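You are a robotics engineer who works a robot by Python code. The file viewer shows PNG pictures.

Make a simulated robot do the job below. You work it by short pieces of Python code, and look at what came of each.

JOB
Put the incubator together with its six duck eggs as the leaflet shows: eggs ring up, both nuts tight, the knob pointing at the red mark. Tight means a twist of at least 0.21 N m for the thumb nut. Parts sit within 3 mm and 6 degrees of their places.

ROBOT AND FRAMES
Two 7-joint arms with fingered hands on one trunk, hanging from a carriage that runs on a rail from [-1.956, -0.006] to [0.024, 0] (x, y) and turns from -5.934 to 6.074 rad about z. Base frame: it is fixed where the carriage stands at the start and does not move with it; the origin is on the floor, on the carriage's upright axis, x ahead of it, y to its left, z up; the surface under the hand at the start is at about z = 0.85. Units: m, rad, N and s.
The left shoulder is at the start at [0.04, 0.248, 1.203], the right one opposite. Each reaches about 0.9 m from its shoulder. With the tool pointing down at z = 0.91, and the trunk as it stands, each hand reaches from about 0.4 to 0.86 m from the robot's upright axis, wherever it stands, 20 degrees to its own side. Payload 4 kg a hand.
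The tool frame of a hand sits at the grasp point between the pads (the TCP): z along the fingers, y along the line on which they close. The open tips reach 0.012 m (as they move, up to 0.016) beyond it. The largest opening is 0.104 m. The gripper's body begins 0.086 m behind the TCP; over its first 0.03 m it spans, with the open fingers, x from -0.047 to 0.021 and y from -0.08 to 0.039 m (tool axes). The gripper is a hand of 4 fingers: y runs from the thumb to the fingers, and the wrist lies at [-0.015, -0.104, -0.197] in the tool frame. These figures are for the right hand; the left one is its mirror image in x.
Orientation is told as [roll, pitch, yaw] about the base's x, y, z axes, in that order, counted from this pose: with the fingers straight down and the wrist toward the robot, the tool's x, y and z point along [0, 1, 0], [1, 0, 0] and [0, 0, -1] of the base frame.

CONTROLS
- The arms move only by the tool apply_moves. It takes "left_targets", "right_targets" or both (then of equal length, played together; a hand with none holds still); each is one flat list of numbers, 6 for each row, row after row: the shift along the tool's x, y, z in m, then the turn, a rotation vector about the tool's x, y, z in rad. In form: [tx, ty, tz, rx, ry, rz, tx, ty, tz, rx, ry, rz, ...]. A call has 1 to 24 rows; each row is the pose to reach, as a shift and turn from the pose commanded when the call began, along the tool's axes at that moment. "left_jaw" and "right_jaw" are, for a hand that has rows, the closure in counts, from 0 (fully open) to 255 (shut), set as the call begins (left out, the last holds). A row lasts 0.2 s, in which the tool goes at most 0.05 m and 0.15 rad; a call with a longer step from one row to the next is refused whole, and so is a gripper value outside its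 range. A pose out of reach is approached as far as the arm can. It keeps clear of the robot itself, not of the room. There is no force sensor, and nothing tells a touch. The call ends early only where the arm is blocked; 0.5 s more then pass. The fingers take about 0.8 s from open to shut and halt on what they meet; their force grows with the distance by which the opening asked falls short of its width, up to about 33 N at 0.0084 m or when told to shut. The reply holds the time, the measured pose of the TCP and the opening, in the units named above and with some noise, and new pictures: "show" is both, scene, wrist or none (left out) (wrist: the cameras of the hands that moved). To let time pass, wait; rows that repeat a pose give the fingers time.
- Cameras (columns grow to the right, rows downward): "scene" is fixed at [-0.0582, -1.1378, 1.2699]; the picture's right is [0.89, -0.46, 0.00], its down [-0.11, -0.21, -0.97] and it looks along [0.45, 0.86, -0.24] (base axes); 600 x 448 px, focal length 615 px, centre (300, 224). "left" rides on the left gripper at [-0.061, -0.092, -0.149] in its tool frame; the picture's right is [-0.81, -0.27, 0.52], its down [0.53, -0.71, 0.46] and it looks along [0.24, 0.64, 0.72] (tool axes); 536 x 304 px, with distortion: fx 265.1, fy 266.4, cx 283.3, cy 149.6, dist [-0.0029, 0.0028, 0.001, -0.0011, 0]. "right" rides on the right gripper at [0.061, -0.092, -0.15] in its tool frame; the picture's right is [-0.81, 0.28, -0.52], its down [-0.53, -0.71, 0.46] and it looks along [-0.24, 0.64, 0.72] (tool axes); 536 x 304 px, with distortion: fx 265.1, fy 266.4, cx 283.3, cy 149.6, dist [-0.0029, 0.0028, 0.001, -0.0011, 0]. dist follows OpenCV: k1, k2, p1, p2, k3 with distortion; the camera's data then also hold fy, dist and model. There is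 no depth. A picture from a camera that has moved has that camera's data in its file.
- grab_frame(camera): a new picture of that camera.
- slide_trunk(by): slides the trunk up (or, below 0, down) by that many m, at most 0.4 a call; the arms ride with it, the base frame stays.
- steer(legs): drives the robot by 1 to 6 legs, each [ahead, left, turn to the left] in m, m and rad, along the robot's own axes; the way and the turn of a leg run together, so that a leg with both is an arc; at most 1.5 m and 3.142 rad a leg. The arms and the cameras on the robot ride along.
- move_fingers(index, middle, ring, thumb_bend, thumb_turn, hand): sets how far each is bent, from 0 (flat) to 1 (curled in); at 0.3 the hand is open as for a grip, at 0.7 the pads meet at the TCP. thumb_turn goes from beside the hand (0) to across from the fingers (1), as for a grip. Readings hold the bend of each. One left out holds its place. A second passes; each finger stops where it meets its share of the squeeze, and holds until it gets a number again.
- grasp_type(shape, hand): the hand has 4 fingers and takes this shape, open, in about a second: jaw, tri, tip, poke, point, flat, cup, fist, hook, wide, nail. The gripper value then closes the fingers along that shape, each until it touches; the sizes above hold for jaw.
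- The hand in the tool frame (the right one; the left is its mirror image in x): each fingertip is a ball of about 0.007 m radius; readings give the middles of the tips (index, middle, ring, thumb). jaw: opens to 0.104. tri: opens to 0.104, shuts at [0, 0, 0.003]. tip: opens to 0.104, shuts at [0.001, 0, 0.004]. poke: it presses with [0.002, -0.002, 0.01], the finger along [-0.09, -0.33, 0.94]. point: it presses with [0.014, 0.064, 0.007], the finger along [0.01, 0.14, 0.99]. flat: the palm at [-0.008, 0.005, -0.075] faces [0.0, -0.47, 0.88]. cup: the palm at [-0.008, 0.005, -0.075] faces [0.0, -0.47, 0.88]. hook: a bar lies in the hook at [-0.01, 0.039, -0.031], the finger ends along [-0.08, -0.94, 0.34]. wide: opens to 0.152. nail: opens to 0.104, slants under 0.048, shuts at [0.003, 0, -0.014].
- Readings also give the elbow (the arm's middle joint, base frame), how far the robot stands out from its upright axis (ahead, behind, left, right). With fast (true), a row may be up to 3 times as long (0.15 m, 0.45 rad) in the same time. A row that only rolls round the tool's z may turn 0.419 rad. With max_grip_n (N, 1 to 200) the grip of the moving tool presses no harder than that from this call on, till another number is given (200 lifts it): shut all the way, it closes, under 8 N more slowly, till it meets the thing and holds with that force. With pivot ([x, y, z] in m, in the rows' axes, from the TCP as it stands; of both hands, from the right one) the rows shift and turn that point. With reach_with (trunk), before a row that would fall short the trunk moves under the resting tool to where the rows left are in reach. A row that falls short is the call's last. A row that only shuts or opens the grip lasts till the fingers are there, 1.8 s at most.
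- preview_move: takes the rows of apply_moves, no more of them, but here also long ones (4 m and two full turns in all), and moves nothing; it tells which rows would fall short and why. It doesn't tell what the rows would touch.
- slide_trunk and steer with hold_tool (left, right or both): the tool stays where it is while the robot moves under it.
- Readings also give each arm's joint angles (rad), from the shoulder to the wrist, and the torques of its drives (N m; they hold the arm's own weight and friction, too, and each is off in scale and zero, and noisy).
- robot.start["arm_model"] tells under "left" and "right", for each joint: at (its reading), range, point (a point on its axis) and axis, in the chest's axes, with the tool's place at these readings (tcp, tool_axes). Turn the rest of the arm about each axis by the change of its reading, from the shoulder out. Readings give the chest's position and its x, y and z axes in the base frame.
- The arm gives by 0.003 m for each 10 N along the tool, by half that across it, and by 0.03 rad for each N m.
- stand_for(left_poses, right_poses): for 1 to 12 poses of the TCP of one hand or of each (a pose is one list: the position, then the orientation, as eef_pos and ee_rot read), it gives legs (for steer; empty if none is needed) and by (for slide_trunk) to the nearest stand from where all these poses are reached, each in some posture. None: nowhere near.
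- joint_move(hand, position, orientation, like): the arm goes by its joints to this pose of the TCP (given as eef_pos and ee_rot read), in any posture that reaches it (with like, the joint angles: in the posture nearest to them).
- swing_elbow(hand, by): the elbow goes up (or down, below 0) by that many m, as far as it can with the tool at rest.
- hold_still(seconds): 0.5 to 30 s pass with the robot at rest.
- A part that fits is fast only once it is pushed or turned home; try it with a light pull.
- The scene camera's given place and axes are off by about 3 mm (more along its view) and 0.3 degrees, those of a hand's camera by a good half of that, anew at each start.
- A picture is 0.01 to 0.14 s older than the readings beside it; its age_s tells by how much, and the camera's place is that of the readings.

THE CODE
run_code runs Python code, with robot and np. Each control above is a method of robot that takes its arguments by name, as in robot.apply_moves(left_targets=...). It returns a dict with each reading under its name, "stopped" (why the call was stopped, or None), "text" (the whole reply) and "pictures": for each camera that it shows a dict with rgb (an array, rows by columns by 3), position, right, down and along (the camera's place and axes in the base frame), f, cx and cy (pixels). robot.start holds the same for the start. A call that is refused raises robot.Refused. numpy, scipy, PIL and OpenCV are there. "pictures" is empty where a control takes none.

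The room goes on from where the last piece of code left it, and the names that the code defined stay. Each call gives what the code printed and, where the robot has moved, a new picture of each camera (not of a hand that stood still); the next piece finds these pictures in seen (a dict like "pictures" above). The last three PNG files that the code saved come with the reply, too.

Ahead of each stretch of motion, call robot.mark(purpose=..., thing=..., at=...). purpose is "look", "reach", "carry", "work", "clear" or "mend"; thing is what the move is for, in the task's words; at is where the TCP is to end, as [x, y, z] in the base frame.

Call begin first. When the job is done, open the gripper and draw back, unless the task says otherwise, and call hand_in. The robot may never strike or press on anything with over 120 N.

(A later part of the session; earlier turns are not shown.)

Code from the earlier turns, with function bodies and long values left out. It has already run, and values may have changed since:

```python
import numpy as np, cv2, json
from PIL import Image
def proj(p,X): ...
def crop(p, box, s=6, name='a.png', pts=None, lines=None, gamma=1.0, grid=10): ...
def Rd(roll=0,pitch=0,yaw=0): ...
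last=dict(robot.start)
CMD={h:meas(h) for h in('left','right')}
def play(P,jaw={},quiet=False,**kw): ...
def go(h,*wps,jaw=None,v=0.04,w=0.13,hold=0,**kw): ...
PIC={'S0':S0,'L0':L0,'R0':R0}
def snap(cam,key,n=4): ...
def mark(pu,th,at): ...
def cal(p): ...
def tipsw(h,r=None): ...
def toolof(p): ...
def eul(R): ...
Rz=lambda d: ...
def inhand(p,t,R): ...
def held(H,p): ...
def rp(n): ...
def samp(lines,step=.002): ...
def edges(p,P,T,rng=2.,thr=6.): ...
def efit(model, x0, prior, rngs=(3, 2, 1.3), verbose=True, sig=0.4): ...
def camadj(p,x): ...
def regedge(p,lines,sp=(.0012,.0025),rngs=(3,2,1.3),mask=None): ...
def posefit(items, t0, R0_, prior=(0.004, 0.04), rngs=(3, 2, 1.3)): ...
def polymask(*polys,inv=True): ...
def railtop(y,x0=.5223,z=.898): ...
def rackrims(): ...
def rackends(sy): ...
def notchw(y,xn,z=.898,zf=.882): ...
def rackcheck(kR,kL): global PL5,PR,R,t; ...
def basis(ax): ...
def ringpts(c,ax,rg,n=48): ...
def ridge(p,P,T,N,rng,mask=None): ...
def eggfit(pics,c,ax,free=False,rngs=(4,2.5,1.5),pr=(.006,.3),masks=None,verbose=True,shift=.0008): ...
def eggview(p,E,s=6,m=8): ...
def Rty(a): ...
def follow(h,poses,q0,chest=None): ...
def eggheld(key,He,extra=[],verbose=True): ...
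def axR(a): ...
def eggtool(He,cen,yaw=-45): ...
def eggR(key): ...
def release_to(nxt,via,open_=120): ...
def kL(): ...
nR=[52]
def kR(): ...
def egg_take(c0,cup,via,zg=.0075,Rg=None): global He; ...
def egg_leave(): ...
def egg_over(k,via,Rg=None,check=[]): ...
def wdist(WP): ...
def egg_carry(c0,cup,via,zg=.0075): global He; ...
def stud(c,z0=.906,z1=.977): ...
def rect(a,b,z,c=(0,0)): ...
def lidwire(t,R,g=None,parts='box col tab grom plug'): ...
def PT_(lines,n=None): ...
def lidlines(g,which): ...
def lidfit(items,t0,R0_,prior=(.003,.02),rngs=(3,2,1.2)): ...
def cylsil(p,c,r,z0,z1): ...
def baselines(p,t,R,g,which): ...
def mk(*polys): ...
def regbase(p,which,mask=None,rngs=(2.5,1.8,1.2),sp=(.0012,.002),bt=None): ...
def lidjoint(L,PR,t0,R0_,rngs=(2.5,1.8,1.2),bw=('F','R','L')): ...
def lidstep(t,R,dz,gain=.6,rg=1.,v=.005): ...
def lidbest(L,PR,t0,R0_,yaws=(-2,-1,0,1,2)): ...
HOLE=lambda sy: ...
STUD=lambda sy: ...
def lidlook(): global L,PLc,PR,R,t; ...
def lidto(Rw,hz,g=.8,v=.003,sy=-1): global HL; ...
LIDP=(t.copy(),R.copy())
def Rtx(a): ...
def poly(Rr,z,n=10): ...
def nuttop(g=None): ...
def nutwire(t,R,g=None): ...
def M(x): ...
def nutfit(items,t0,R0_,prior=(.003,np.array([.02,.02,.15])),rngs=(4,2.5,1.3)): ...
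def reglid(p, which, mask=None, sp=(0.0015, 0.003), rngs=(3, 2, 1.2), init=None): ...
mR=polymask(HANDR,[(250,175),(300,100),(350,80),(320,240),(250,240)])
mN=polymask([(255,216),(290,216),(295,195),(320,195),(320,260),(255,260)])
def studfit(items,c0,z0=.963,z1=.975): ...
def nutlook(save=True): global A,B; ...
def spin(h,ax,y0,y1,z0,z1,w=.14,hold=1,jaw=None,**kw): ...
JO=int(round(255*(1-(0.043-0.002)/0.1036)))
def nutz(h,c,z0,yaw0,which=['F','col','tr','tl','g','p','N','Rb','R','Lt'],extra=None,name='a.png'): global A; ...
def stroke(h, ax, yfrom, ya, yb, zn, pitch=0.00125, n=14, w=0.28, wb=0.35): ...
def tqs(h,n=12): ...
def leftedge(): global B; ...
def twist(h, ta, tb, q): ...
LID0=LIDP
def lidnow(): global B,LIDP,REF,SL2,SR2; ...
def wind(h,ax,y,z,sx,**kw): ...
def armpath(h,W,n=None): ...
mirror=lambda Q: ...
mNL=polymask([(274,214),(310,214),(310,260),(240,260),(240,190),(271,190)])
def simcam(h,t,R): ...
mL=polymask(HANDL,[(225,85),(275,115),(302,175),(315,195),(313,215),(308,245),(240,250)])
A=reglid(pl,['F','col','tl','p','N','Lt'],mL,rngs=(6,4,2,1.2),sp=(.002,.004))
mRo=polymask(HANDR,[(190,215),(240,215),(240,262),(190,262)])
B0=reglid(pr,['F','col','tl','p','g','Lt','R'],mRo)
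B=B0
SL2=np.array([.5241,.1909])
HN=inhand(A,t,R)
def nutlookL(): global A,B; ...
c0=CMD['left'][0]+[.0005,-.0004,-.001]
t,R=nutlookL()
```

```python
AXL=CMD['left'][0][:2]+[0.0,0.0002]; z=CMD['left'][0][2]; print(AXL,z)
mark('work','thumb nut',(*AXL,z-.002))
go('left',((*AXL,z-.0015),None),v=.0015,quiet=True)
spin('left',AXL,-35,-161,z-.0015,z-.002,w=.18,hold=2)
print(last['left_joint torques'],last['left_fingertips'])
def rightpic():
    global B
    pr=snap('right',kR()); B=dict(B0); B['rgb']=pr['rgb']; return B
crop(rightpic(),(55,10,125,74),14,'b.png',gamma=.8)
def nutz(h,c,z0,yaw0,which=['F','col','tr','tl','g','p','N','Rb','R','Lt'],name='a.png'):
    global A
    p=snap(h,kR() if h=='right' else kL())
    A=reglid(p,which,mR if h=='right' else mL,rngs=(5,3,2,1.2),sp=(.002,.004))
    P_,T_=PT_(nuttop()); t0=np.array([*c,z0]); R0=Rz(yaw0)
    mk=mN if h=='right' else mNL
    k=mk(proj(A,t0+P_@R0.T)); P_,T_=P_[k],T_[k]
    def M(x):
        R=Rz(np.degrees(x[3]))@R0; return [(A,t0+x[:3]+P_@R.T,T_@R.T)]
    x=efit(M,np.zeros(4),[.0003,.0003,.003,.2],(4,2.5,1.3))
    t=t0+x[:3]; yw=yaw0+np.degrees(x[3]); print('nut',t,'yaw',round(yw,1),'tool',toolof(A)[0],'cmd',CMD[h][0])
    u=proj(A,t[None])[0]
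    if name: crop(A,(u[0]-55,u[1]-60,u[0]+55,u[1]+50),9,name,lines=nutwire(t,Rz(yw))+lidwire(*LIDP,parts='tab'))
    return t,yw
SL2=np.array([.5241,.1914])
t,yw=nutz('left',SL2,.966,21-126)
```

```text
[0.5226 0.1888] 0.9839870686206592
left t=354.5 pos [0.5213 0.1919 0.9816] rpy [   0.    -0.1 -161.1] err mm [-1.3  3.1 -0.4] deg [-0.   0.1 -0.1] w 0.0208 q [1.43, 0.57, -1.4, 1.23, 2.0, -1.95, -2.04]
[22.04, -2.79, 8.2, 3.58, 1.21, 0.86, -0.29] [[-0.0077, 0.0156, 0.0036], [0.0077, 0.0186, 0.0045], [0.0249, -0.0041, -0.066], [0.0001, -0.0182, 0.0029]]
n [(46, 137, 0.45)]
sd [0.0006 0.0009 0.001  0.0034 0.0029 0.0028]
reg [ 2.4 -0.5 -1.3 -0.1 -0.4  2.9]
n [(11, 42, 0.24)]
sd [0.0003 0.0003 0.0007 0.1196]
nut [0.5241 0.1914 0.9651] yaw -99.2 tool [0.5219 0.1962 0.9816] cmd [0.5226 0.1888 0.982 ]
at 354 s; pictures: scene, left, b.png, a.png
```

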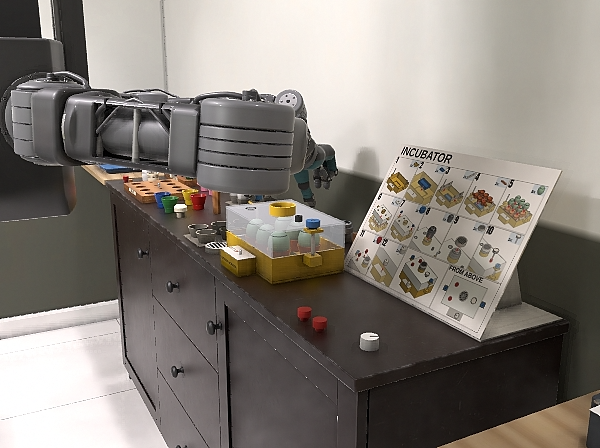

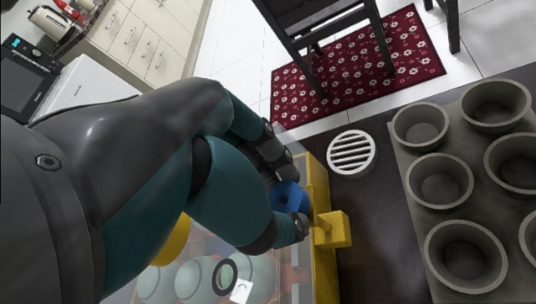

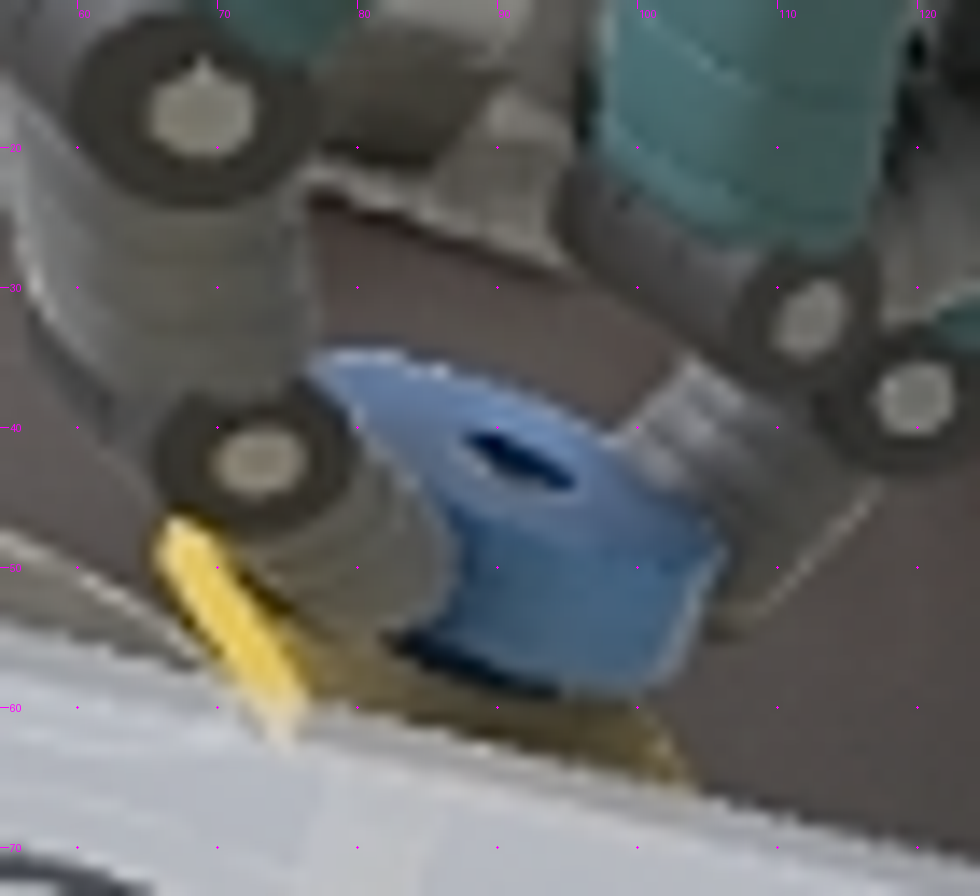

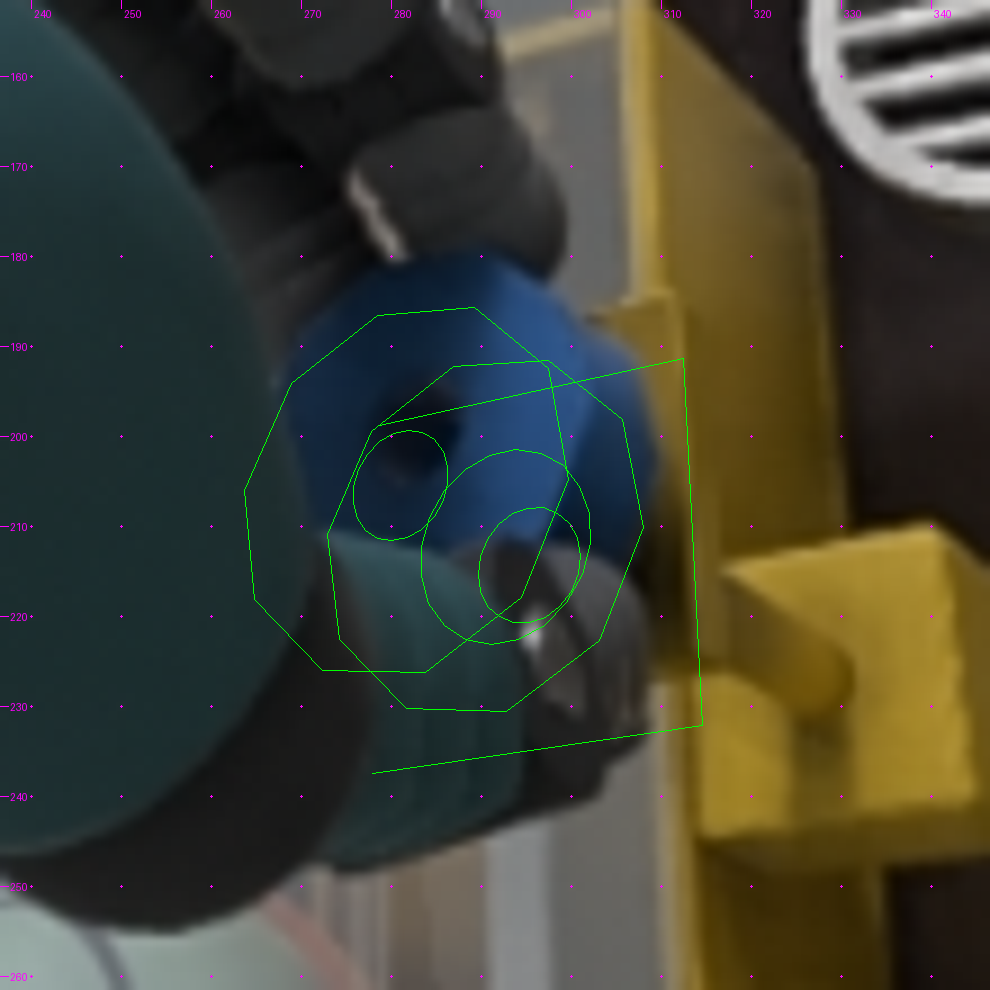

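```python
ta=last['left_joint torques']; z=CMD['left'][0][2]
r=play({'left':[CMD['left']]},{'left':JO}); twist('left',ta,r['left_joint torques'],r['left_joint angles'])
pl=snap('left',kL()); PLg=pl; p=cal(pl)
t,R=nutfit([(p,mNL)],*held(HN,p),prior=(.003,np.array([.01,.01,.1]))); print('open, in hand',inhand(p,t,R)[0]*1000,'ref',HN[0]*1000,eul(R))
crop(p,(230,150,340,260),8,'c.png',lines=nutwire(t,R))
spin('left',AXL,-161,55,z,z,w=.33,hold=2)
t,yw=nutz('left',SL2,.966,eul(R)[2])
print('in hand',inhand(A,t,Rz(yw))[0]*1000)
crop(rightpic(),(55,10,125,74),14,'b.png',gamma=.8)
```

```text
left t=355.7 pos [0.522  0.1885 0.9823] rpy [   0.     0.1 -161.1] err mm [-0.6 -0.3  0.3] deg [ 0.  -0.1 -0.1] w 0.0406 q [1.43, 0.57, -1.4, 1.23, 2.0, -1.95, -2.04]
wrench by the hand [ 2.37 -5.73  1.21  0.05  0.   -0.07] sd [0.57 0.41 0.6  0.07 0.08 0.06]
n [(47, 48, 0.21)]
sd [0.0008 0.0009 0.0015 0.0096 0.0096 0.0516]
open, in hand [-1.4815  0.7996 13.3065] ref [ 1.0063  1.2154 13.4338] [  1.5  -1.3 -99.1]
left t=359.5 pos [0.5227 0.1885 0.9827] rpy [ 0.1 -0.1 55.1] err mm [ 0.1 -0.3  0.7] deg [0.1 0.  0.1] w 0.0409 q [1.51, 0.7, -1.57, 1.94, 0.97, -1.92, 2.1]
n [(71, 377, 0.3)]
sd [0.0007 0.0007 0.0003 0.0031 0.0034 0.0027]
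reg [ 3.6 -0.6  1.7 -0.   4.   1.6]
n [(48, 48, 0.33)]
sd [0.0002 0.0003 0.0004 0.0595]
nut [0.5245 0.1913 0.9649] yaw -97.8 tool [0.5249 0.1878 0.9783] cmd [0.5226 0.1888 0.982 ]
in hand [ 2.3569  2.6834 13.3571]
at 359 s; pictures: scene, left, c.png, a.png, b.png
```

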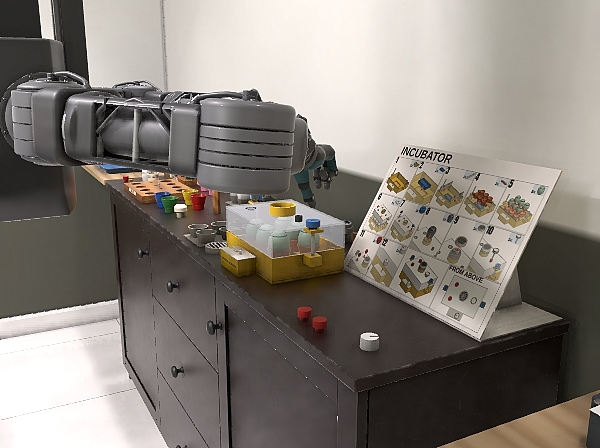

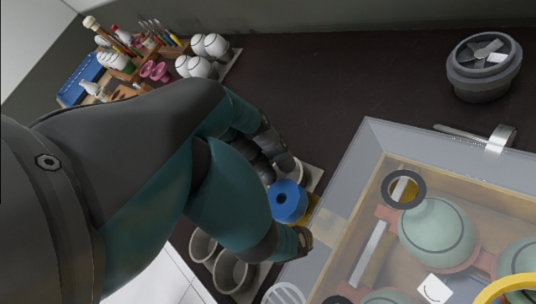

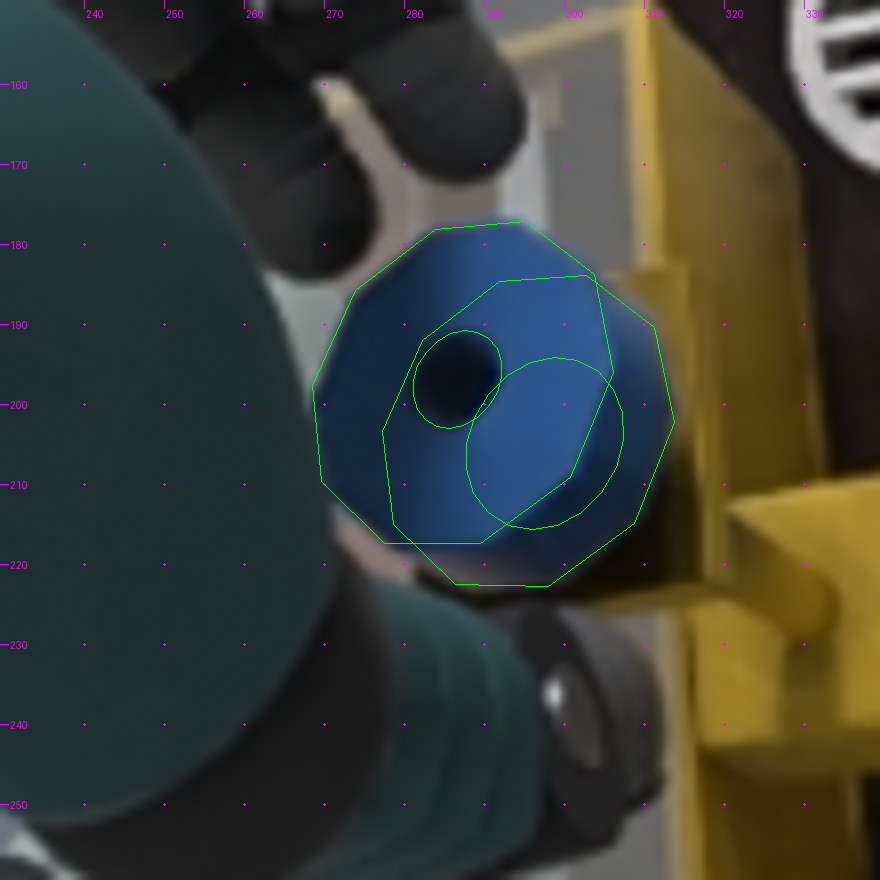

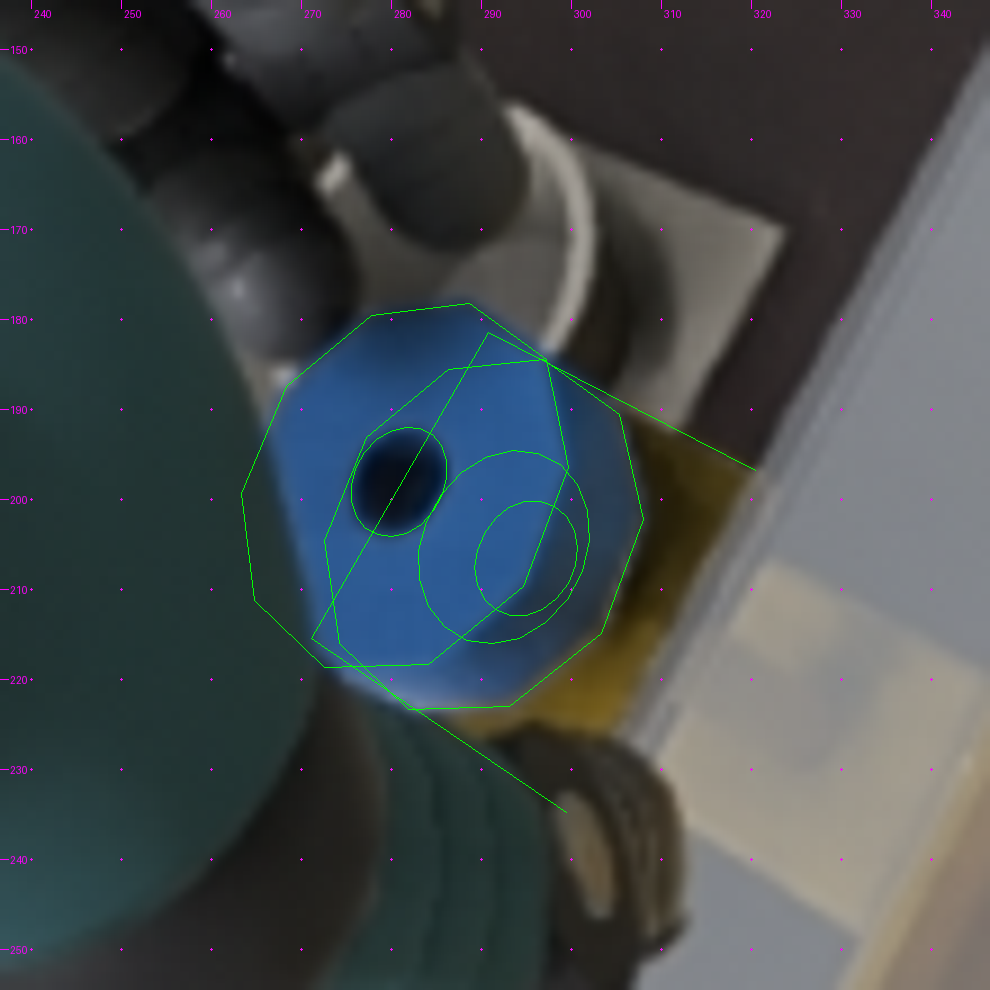

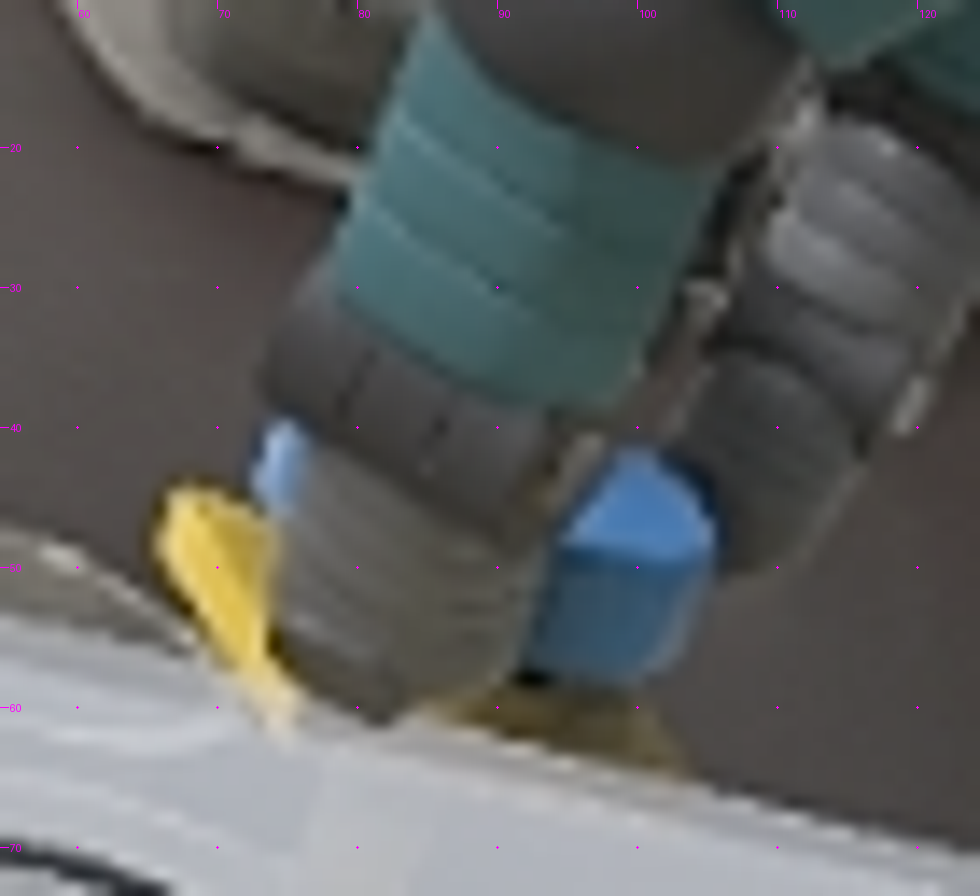

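```python
AXL=np.array([.5223,.1910]); zn=.9672
mark('work','thumb nut',(*AXL,zn+.011))
go('left',((*AXL,zn+.0142),None),v=.003,quiet=True)
r=play({'left':[CMD['left']]},{'left':255},quiet=True,max_grip_n=14); print(r['left_width'])
r=spin('left',AXL,55,-161,zn+.0142,zn+.0142-.00075,w=.28); zn-=.00075; print(r['left_joint torques'],r['left_fingertips'])
ims=[crop(rightpic(),(60,25,115,70),9,None,gamma=.8)]
for i in range(3):
    zn=stroke('left',AXL,-161,55,-161,zn)
    ims.append(crop(rightpic(),(60,25,115,70),9,None,gamma=.8))
im=Image.new('RGB',(1980,405)); [im.paste(m,(495*i,0)) for i,m in enumerate(ims)]; im.save('a.png'); print(zn)
```

```text
0.0208
left t=365.4 pos [0.5211 0.1925 0.9806] rpy [   0.2    0.  -161.3] err mm [-1.2  1.5 -0. ] deg [-0.2 -0.1 -0.3] w 0.0192 q [1.5, 0.58, -1.52, 1.24, 2.07, -1.9, -2.07]
[20.76, -0.31, 6.75, 2.5, 0.61, 0.05, -0.21] [[-0.0083, 0.0158, 0.0045], [0.0091, 0.0161, 0.0055], [0.0252, -0.0053, -0.0655], [0.0003, -0.0196, 0.0031]]
grip 0.023 left t=375.5 pos [0.5226 0.1904 0.9797] rpy [  -0.1    0.  -160.8] err mm [ 0.3 -0.6 -0.2] deg [0.1 0.  0.2] w 0.0215 q [1.47, 0.58, -1.49, 1.23, 2.04, -1.91, -2.06]
   tq [21.4, 0.95, 6.8, 2.29, 0.66, -0.05, -0.18] [[-0.0092, 0.0165, 0.0038], [0.0088, 0.0154, 0.0028], [0.0257, -0.0045, -0.0657], [0.0003, -0.0201, 0.0034]]
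grip 0.0231 left t=385.5 pos [0.5225 0.1918 0.9785] rpy [   0.3    0.2 -160.7] err mm [ 0.2  0.8 -0.6] deg [-0.2 -0.3  0.3] w 0.0212 q [1.47, 0.58, -1.49, 1.23, 2.04, -1.9, -2.06]
   tq [20.34, -0.95, 7.02, 2.37, 0.42, 0.47, -0.32] [[-0.0091, 0.0169, 0.0032], [0.0082, 0.0186, 0.0034], [0.0248, -0.0049, -0.0653], [-0.0006, -0.0181, 0.0033]]
grip 0.0234 left t=395.8 pos [0.5216 0.1925 0.9798] rpy [   0.5   -0.1 -160.9] err mm [-0.7  1.5  1.4] deg [-0.5 -0.   0.1] w 0.0213 q [1.46, 0.58, -1.48, 1.23, 2.04, -1.9, -2.07]
   tq [20.61, -1.24, 6.98, 3.43, 0.8, 0.01, -0.23] [[-0.0083, 0.016, 0.0034], [0.0102, 0.0179, 0.0045], [0.0264, -0.0039, -0.0658], [0.001, -0.0173, 0.0029]]
0.9641999999999998
at 396 s; pictures: scene, left, a.png
```

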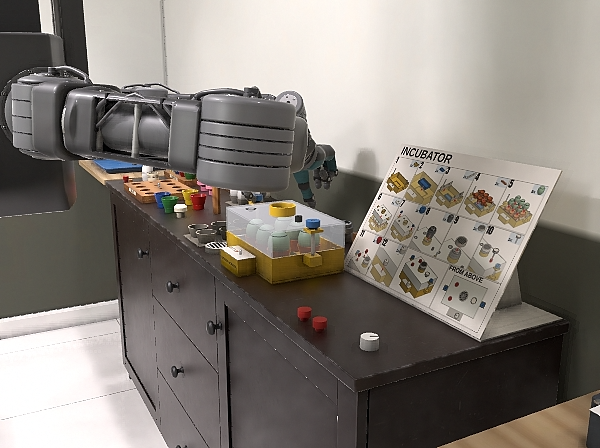

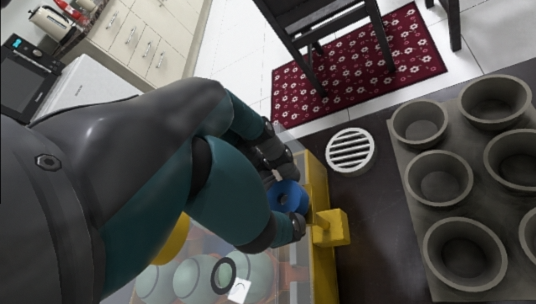

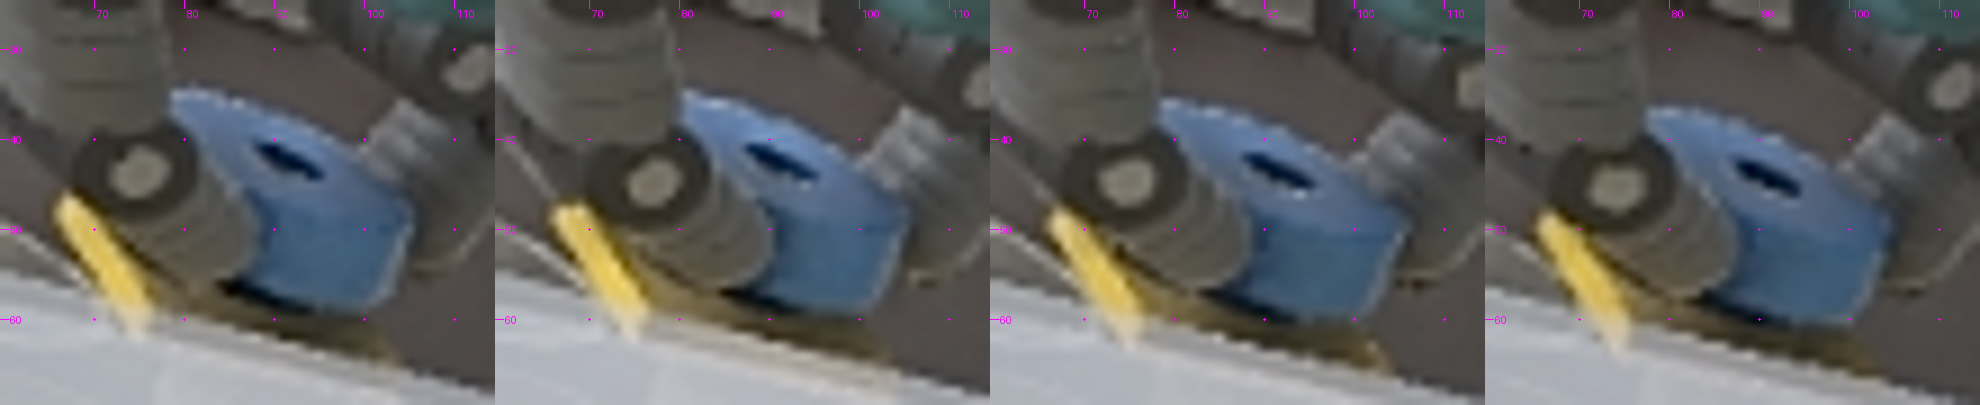

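```python
ims=[]
for i in range(3):
    zn=stroke('left',AXL,-161,55,-161,zn)
    ims.append(crop(rightpic(),(60,25,115,70),11,None,gamma=.8))
    th=last['left_fingertips'][3][0]
    if abs(th)>.0022: print('wound up',th); break
im=Image.new('RGB',(1815,495)); [im.paste(m,(605*i,0)) for i,m in enumerate(ims)]; im.save('a.png'); print(zn)
pl=snap('left',kL()); crop(pl,(240,150,340,260),8,'b.png',gamma=.7)
```

```text
grip 0.0219 left t=405.7 pos [0.5218 0.1926 0.979 ] rpy [  -0.    -0.1 -160.9] err mm [-0.5  1.6  1.4] deg [-0.   0.1  0.1] w 0.0198 q [1.46, 0.58, -1.48, 1.23, 2.04, -1.91, -2.06]
   tq [20.84, 0.28, 7.47, 3.59, 0.73, -0.18, -0.17] [[-0.0093, 0.0171, 0.0042], [0.0087, 0.0166, 0.0043], [0.0252, -0.0038, -0.0667], [0.0013, -0.0188, 0.0031]]
grip 0.0209 left t=415.8 pos [0.5225 0.1903 0.9771] rpy [   0.1   -0.2 -161.1] err mm [ 0.2 -0.7  0.2] deg [-0.2  0.1 -0.1] w 0.0216 q [1.47, 0.58, -1.5, 1.23, 2.05, -1.9, -2.07]
   tq [22.51, 2.44, 7.75, 1.91, 0.14, -0.73, -0.04] [[-0.0077, 0.0168, 0.0039], [0.008, 0.0149, 0.0031], [0.0245, -0.0043, -0.0661], [-0.0001, -0.0199, 0.0023]]
grip 0.0222 left t=426.3 pos [0.5185 0.1928 0.9753] rpy [   0.3   -0.6 -160.8] err mm [-3.8  1.8 -0.8] deg [-0.5  0.5  0.2] w 0.0039 q [1.45, 0.58, -1.48, 1.23, 2.04, -1.91, -2.06]
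   tq [22.12, -2.34, 8.53, 2.3, 0.64, 1.39, -0.55] [[-0.0091, 0.0062, 0.0046], [0.0092, 0.0062, 0.003], [0.0253, -0.0042, -0.0663], [-0.0133, -0.0015, -0.0008]]
wound up -0.0133
0.9619499999999997
at 426 s; pictures: scene, left, a.png, b.png
```

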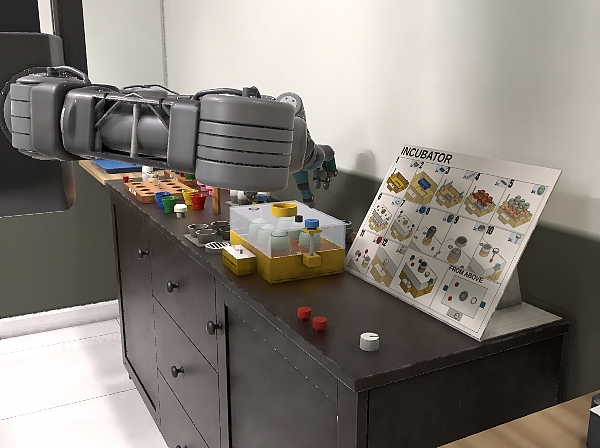

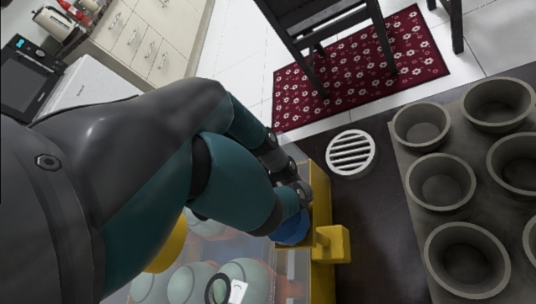

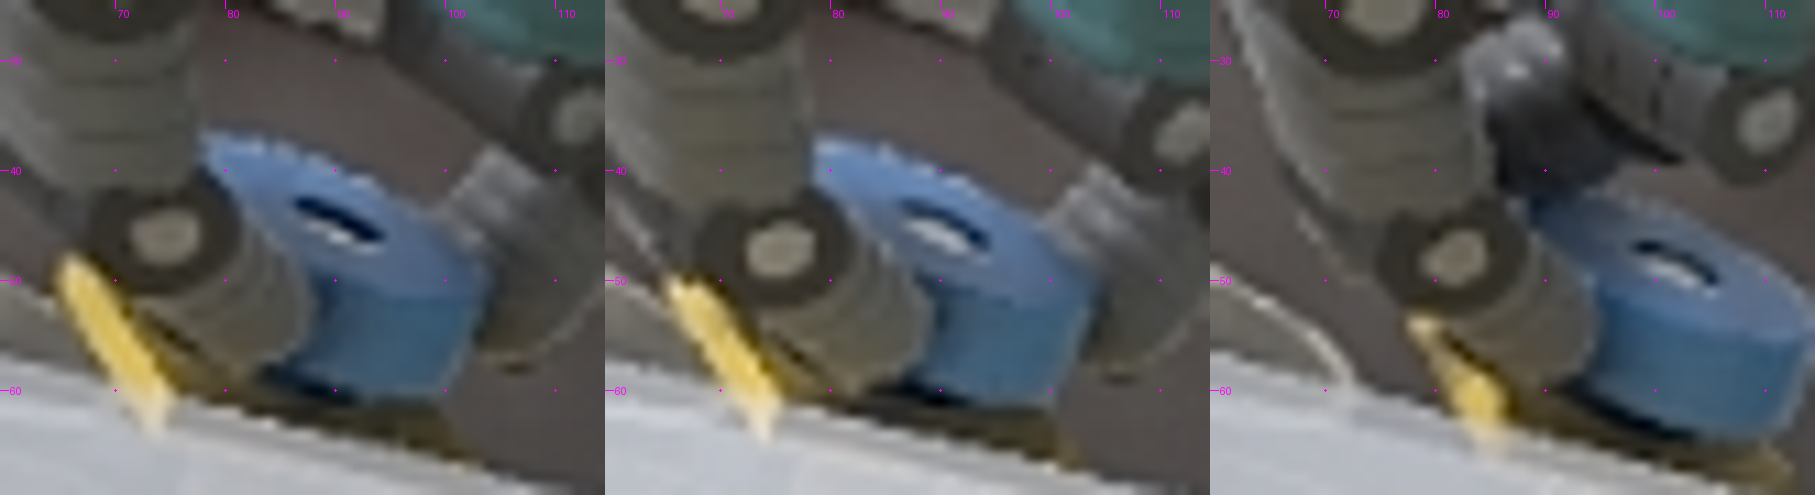

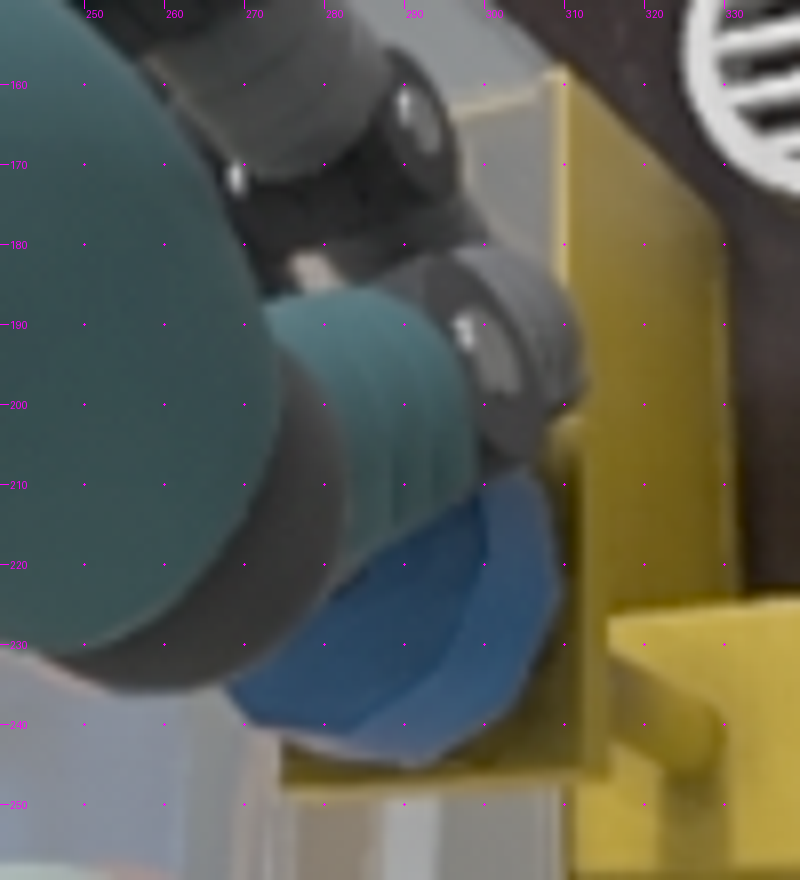

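```python
Bn=rightpic()
def lidR(P_,init,rngs=(8,5,3,1.5),pr=(.006,np.array([.006,.006,.06]))):
    return lidfit([(P_,['F','col','p','g','Lt','R'],mRo)],*init,prior=pr,rngs=rngs)
g0=(LIDP[0]+[.006,0,0],Rz(-2.2)@LIDP[1])
t1,R1=lidR(Bn,g0); print(t1,eul(R1),LIDP[0],eul(LIDP[1]))
crop(Bn,(0,0,300,304),4.5,'a.png',lines=lidwire(t1,R1),grid=50)
for k in range(nR[0]-10,nR[0]):
    P=dict(B0); P['rgb']=PIC['R%d'%k]['rgb']; a,b=lidR(P,LIDP,(4,2.5,1.5)); print(k,a,eul(b))
print(tipsw('left'))
crop(snap('scene','Sn3'),(170,170,400,310),7,'b.png')
```

```text
n [(256, 256, 0.13)]
sd [0.0005 0.0005 0.0004 0.0017 0.0019 0.0025]
[0.5305 0.0522 0.9051] [-0.2 -0.2 -2.7] [0.5234 0.0512 0.9058] [-0.  -0.1 -0.5]
n [(254, 256, 0.11)]
sd [0.0004 0.0005 0.0003 0.0017 0.0018 0.0023]
103 [0.5238 0.0517 0.9063] [ 0.5 -0.   0.1]
n [(254, 256, 0.11)]
sd [0.0004 0.0004 0.0003 0.0017 0.0018 0.0023]
104 [0.5239 0.0512 0.9065] [ 0.5 -0.   0.1]
n [(254, 256, 0.11)]
sd [0.0004 0.0004 0.0003 0.0017 0.0018 0.0023]
105 [0.5239 0.0523 0.9068] [ 0.5 -0.   0.1]
n [(254, 256, 0.12)]
sd [0.0004 0.0004 0.0003 0.0017 0.0018 0.0023]
106 [0.524  0.052  0.9069] [ 0.5 -0.   0.1]
n [(254, 256, 0.12)]
sd [0.0004 0.0005 0.0003 0.0017 0.0018 0.0023]
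107 [0.5241 0.0521 0.9069] [ 0.5 -0.   0. ]
n [(254, 256, 0.11)]
sd [0.0004 0.0004 0.0003 0.0017 0.0018 0.0023]
108 [0.5244 0.0515 0.9065] [ 0.3 -0.   0. ]
n [(254, 256, 0.13)]
sd [0.0004 0.0005 0.0003 0.0017 0.0018 0.0024]
109 [0.5239 0.0513 0.906 ] [ 0.1 -0.   0. ]
n [(254, 256, 0.12)]
sd [0.0004 0.0005 0.0003 0.0017 0.0018 0.0023]
110 [0.5236 0.052  0.9054] [0.  0.  0.1]
n [(253, 256, 0.13)]
sd [0.0004 0.0005 0.0003 0.0017 0.0018 0.0024]
111 [0.5243 0.0525 0.905 ] [-0.1  0.   0.1]
n [(256, 256, 0.14)]
sd [0.0005 0.0005 0.0004 0.0017 0.0018 0.0026]
112 [0.5302 0.0517 0.9054] [-0.2 -0.1 -2.7]
[[0.5096 0.1993 0.9707]
 [0.5156 0.182  0.9724]
 [0.5314 0.1708 1.0417]
 [0.5156 0.2059 0.976 ]]
at 426 s; pictures: a.png, b.png
```

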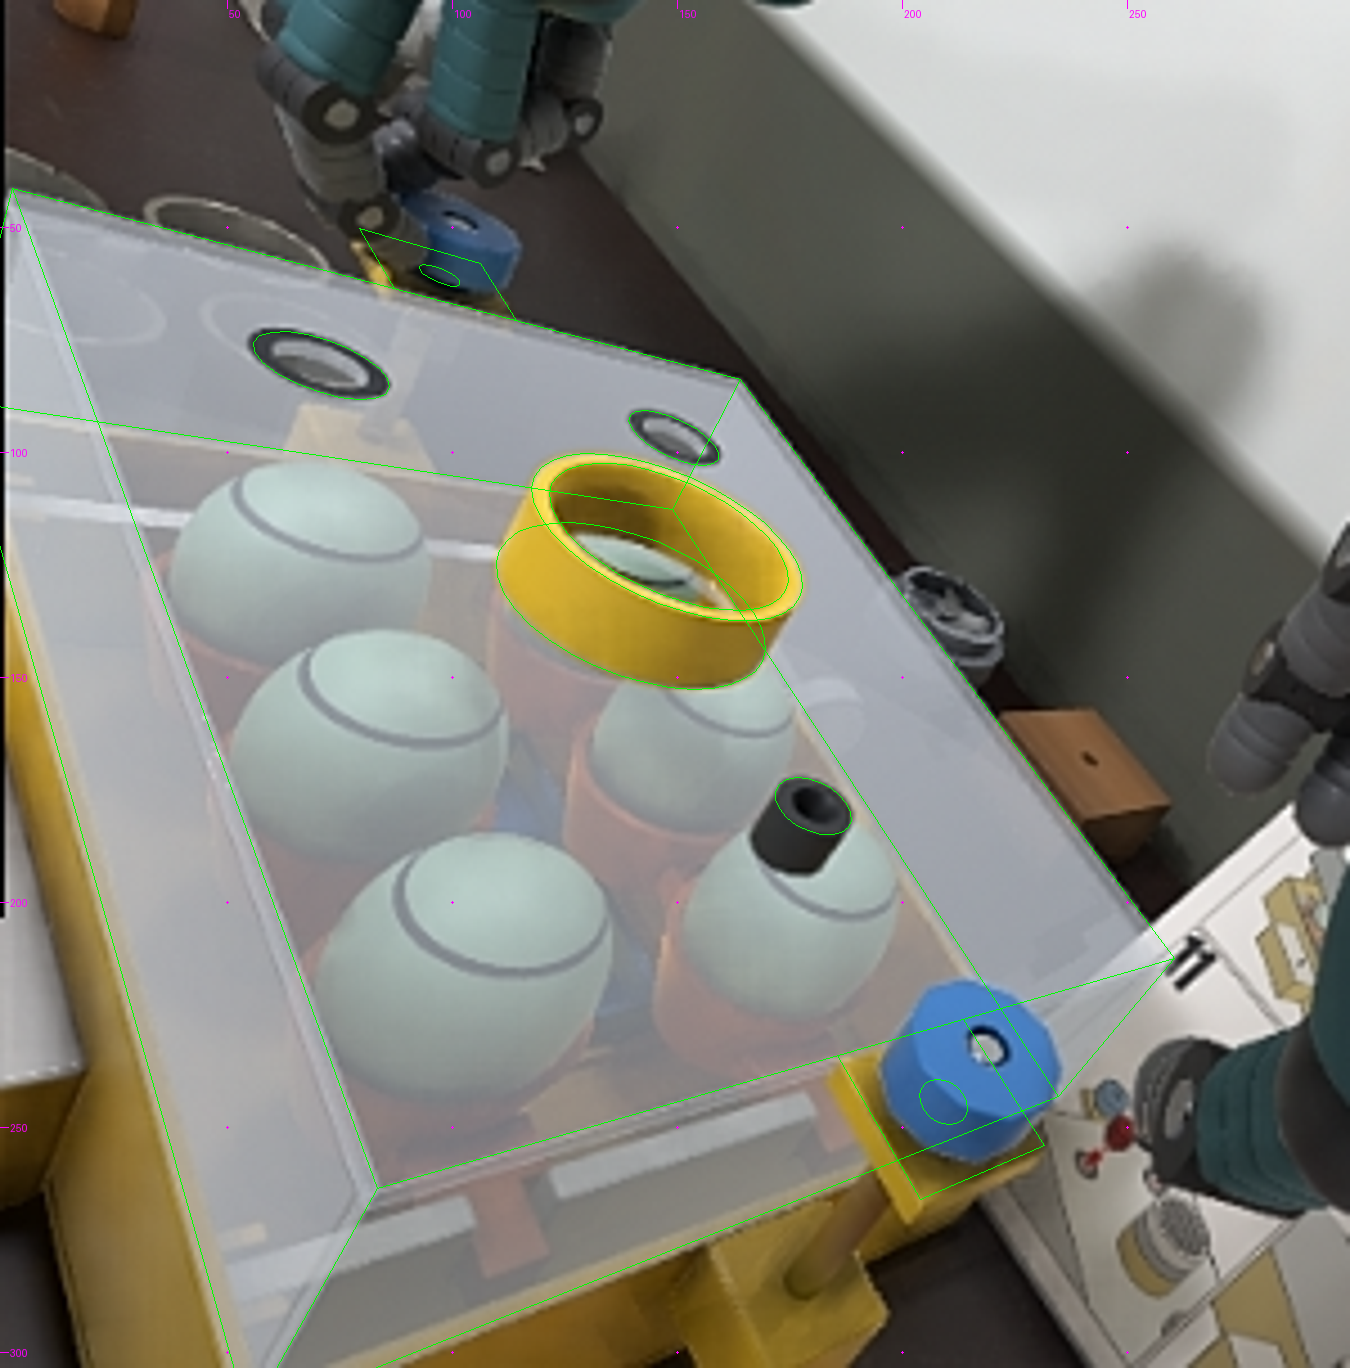

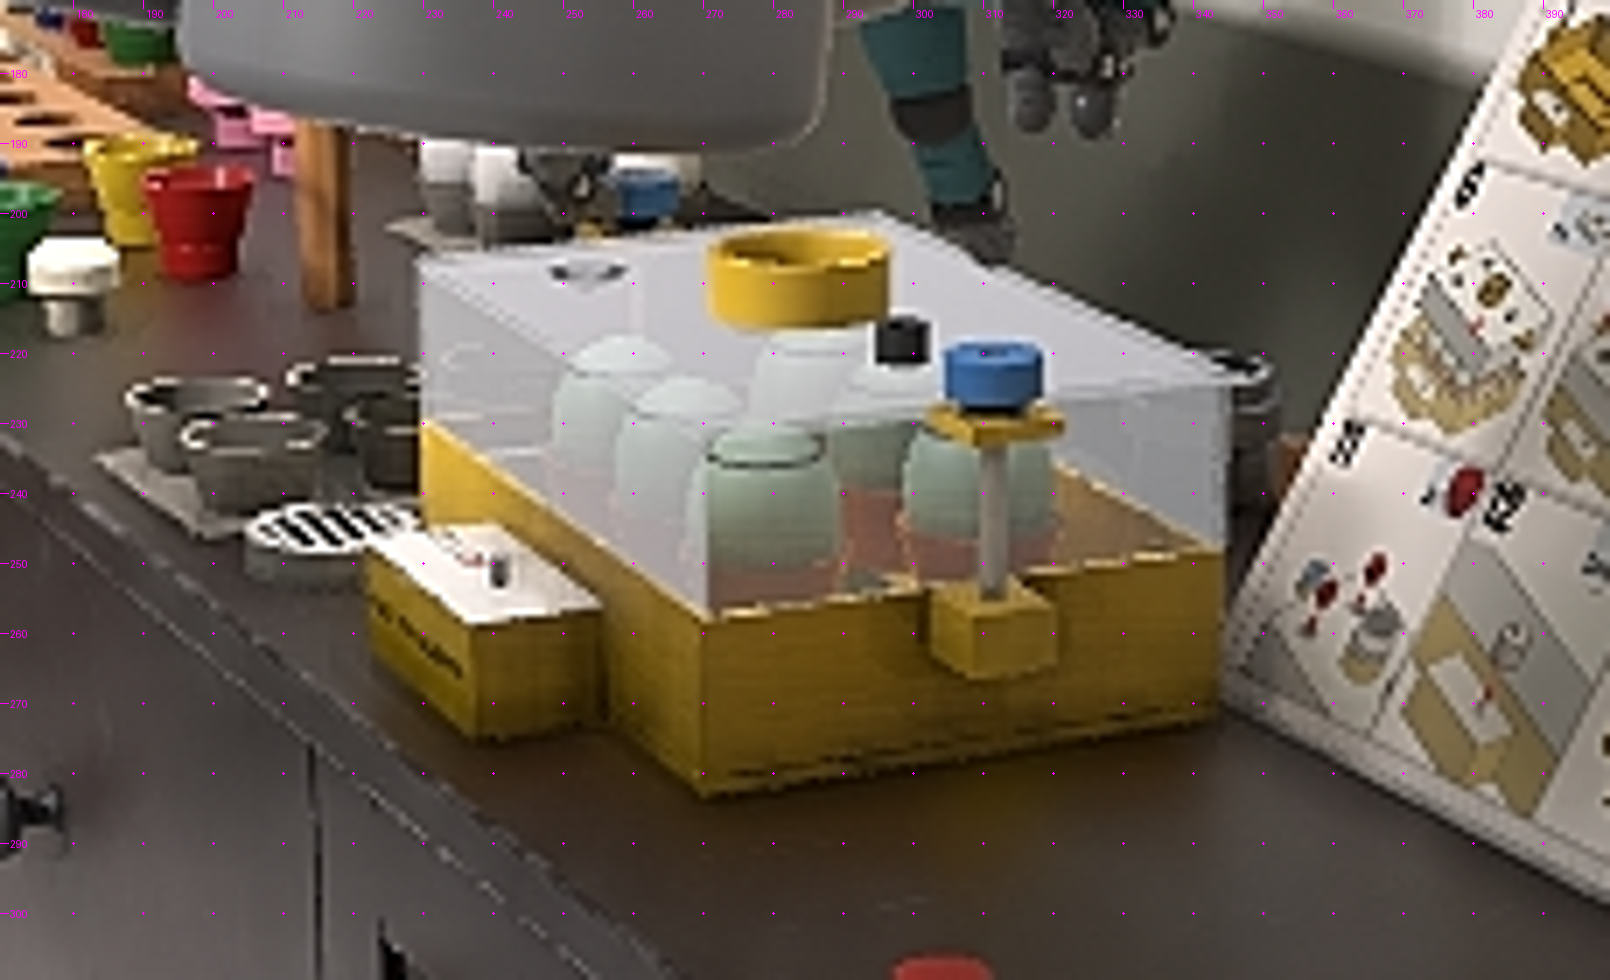

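```python
dy=-2.75
LIDP=(np.array([.5300,.0515,.9058]),Rz(-3.25)@LID0[1]@Rz(0)); 
LIDP=(np.array([.5299,.0512,.9058]),Rz(-3.1))
SL2=(LIDP[0]+LIDP[1]@np.array([0,.1402,0]))[:2]; SR2=(LIDP[0]+LIDP[1]@np.array([0,-.1402,0]))[:2]; print(SL2,SR2)
mark('mend','thumb nut',(*SL2,.976))
go('left',((.5175,.192,.984),None),((.517,.192,.996),None),v=.008,quiet=True)
ax=SL2+[-.0015,0]
go('left',((*ax,.995),Rd(0,0,-20)),jaw=JO,w=.14,hold=2)
pl=snap('left',kL()); p=cal(pl)
crop(p,(0,0,536,304),3,'a.png',lines=lidwire(*LIDP),grid=50)
crop(rightpic(),(0,0,300,304),4.5,'b.png',lines=lidwire(*LIDP),grid=50)
```

```text
[0.5375 0.1912] [ 0.5223 -0.0888]
left t=432.0 pos [0.5365 0.1911 0.9969] rpy [  0.    0.  -20.1] err mm [ 0.5 -0.1  1.9] deg [ 0.   0.  -0.1] w 0.0406 q [1.68, 1.06, -1.72, 2.05, 1.15, -1.0, 0.78]
at 432 s; pictures: scene, left, a.png, b.png
```

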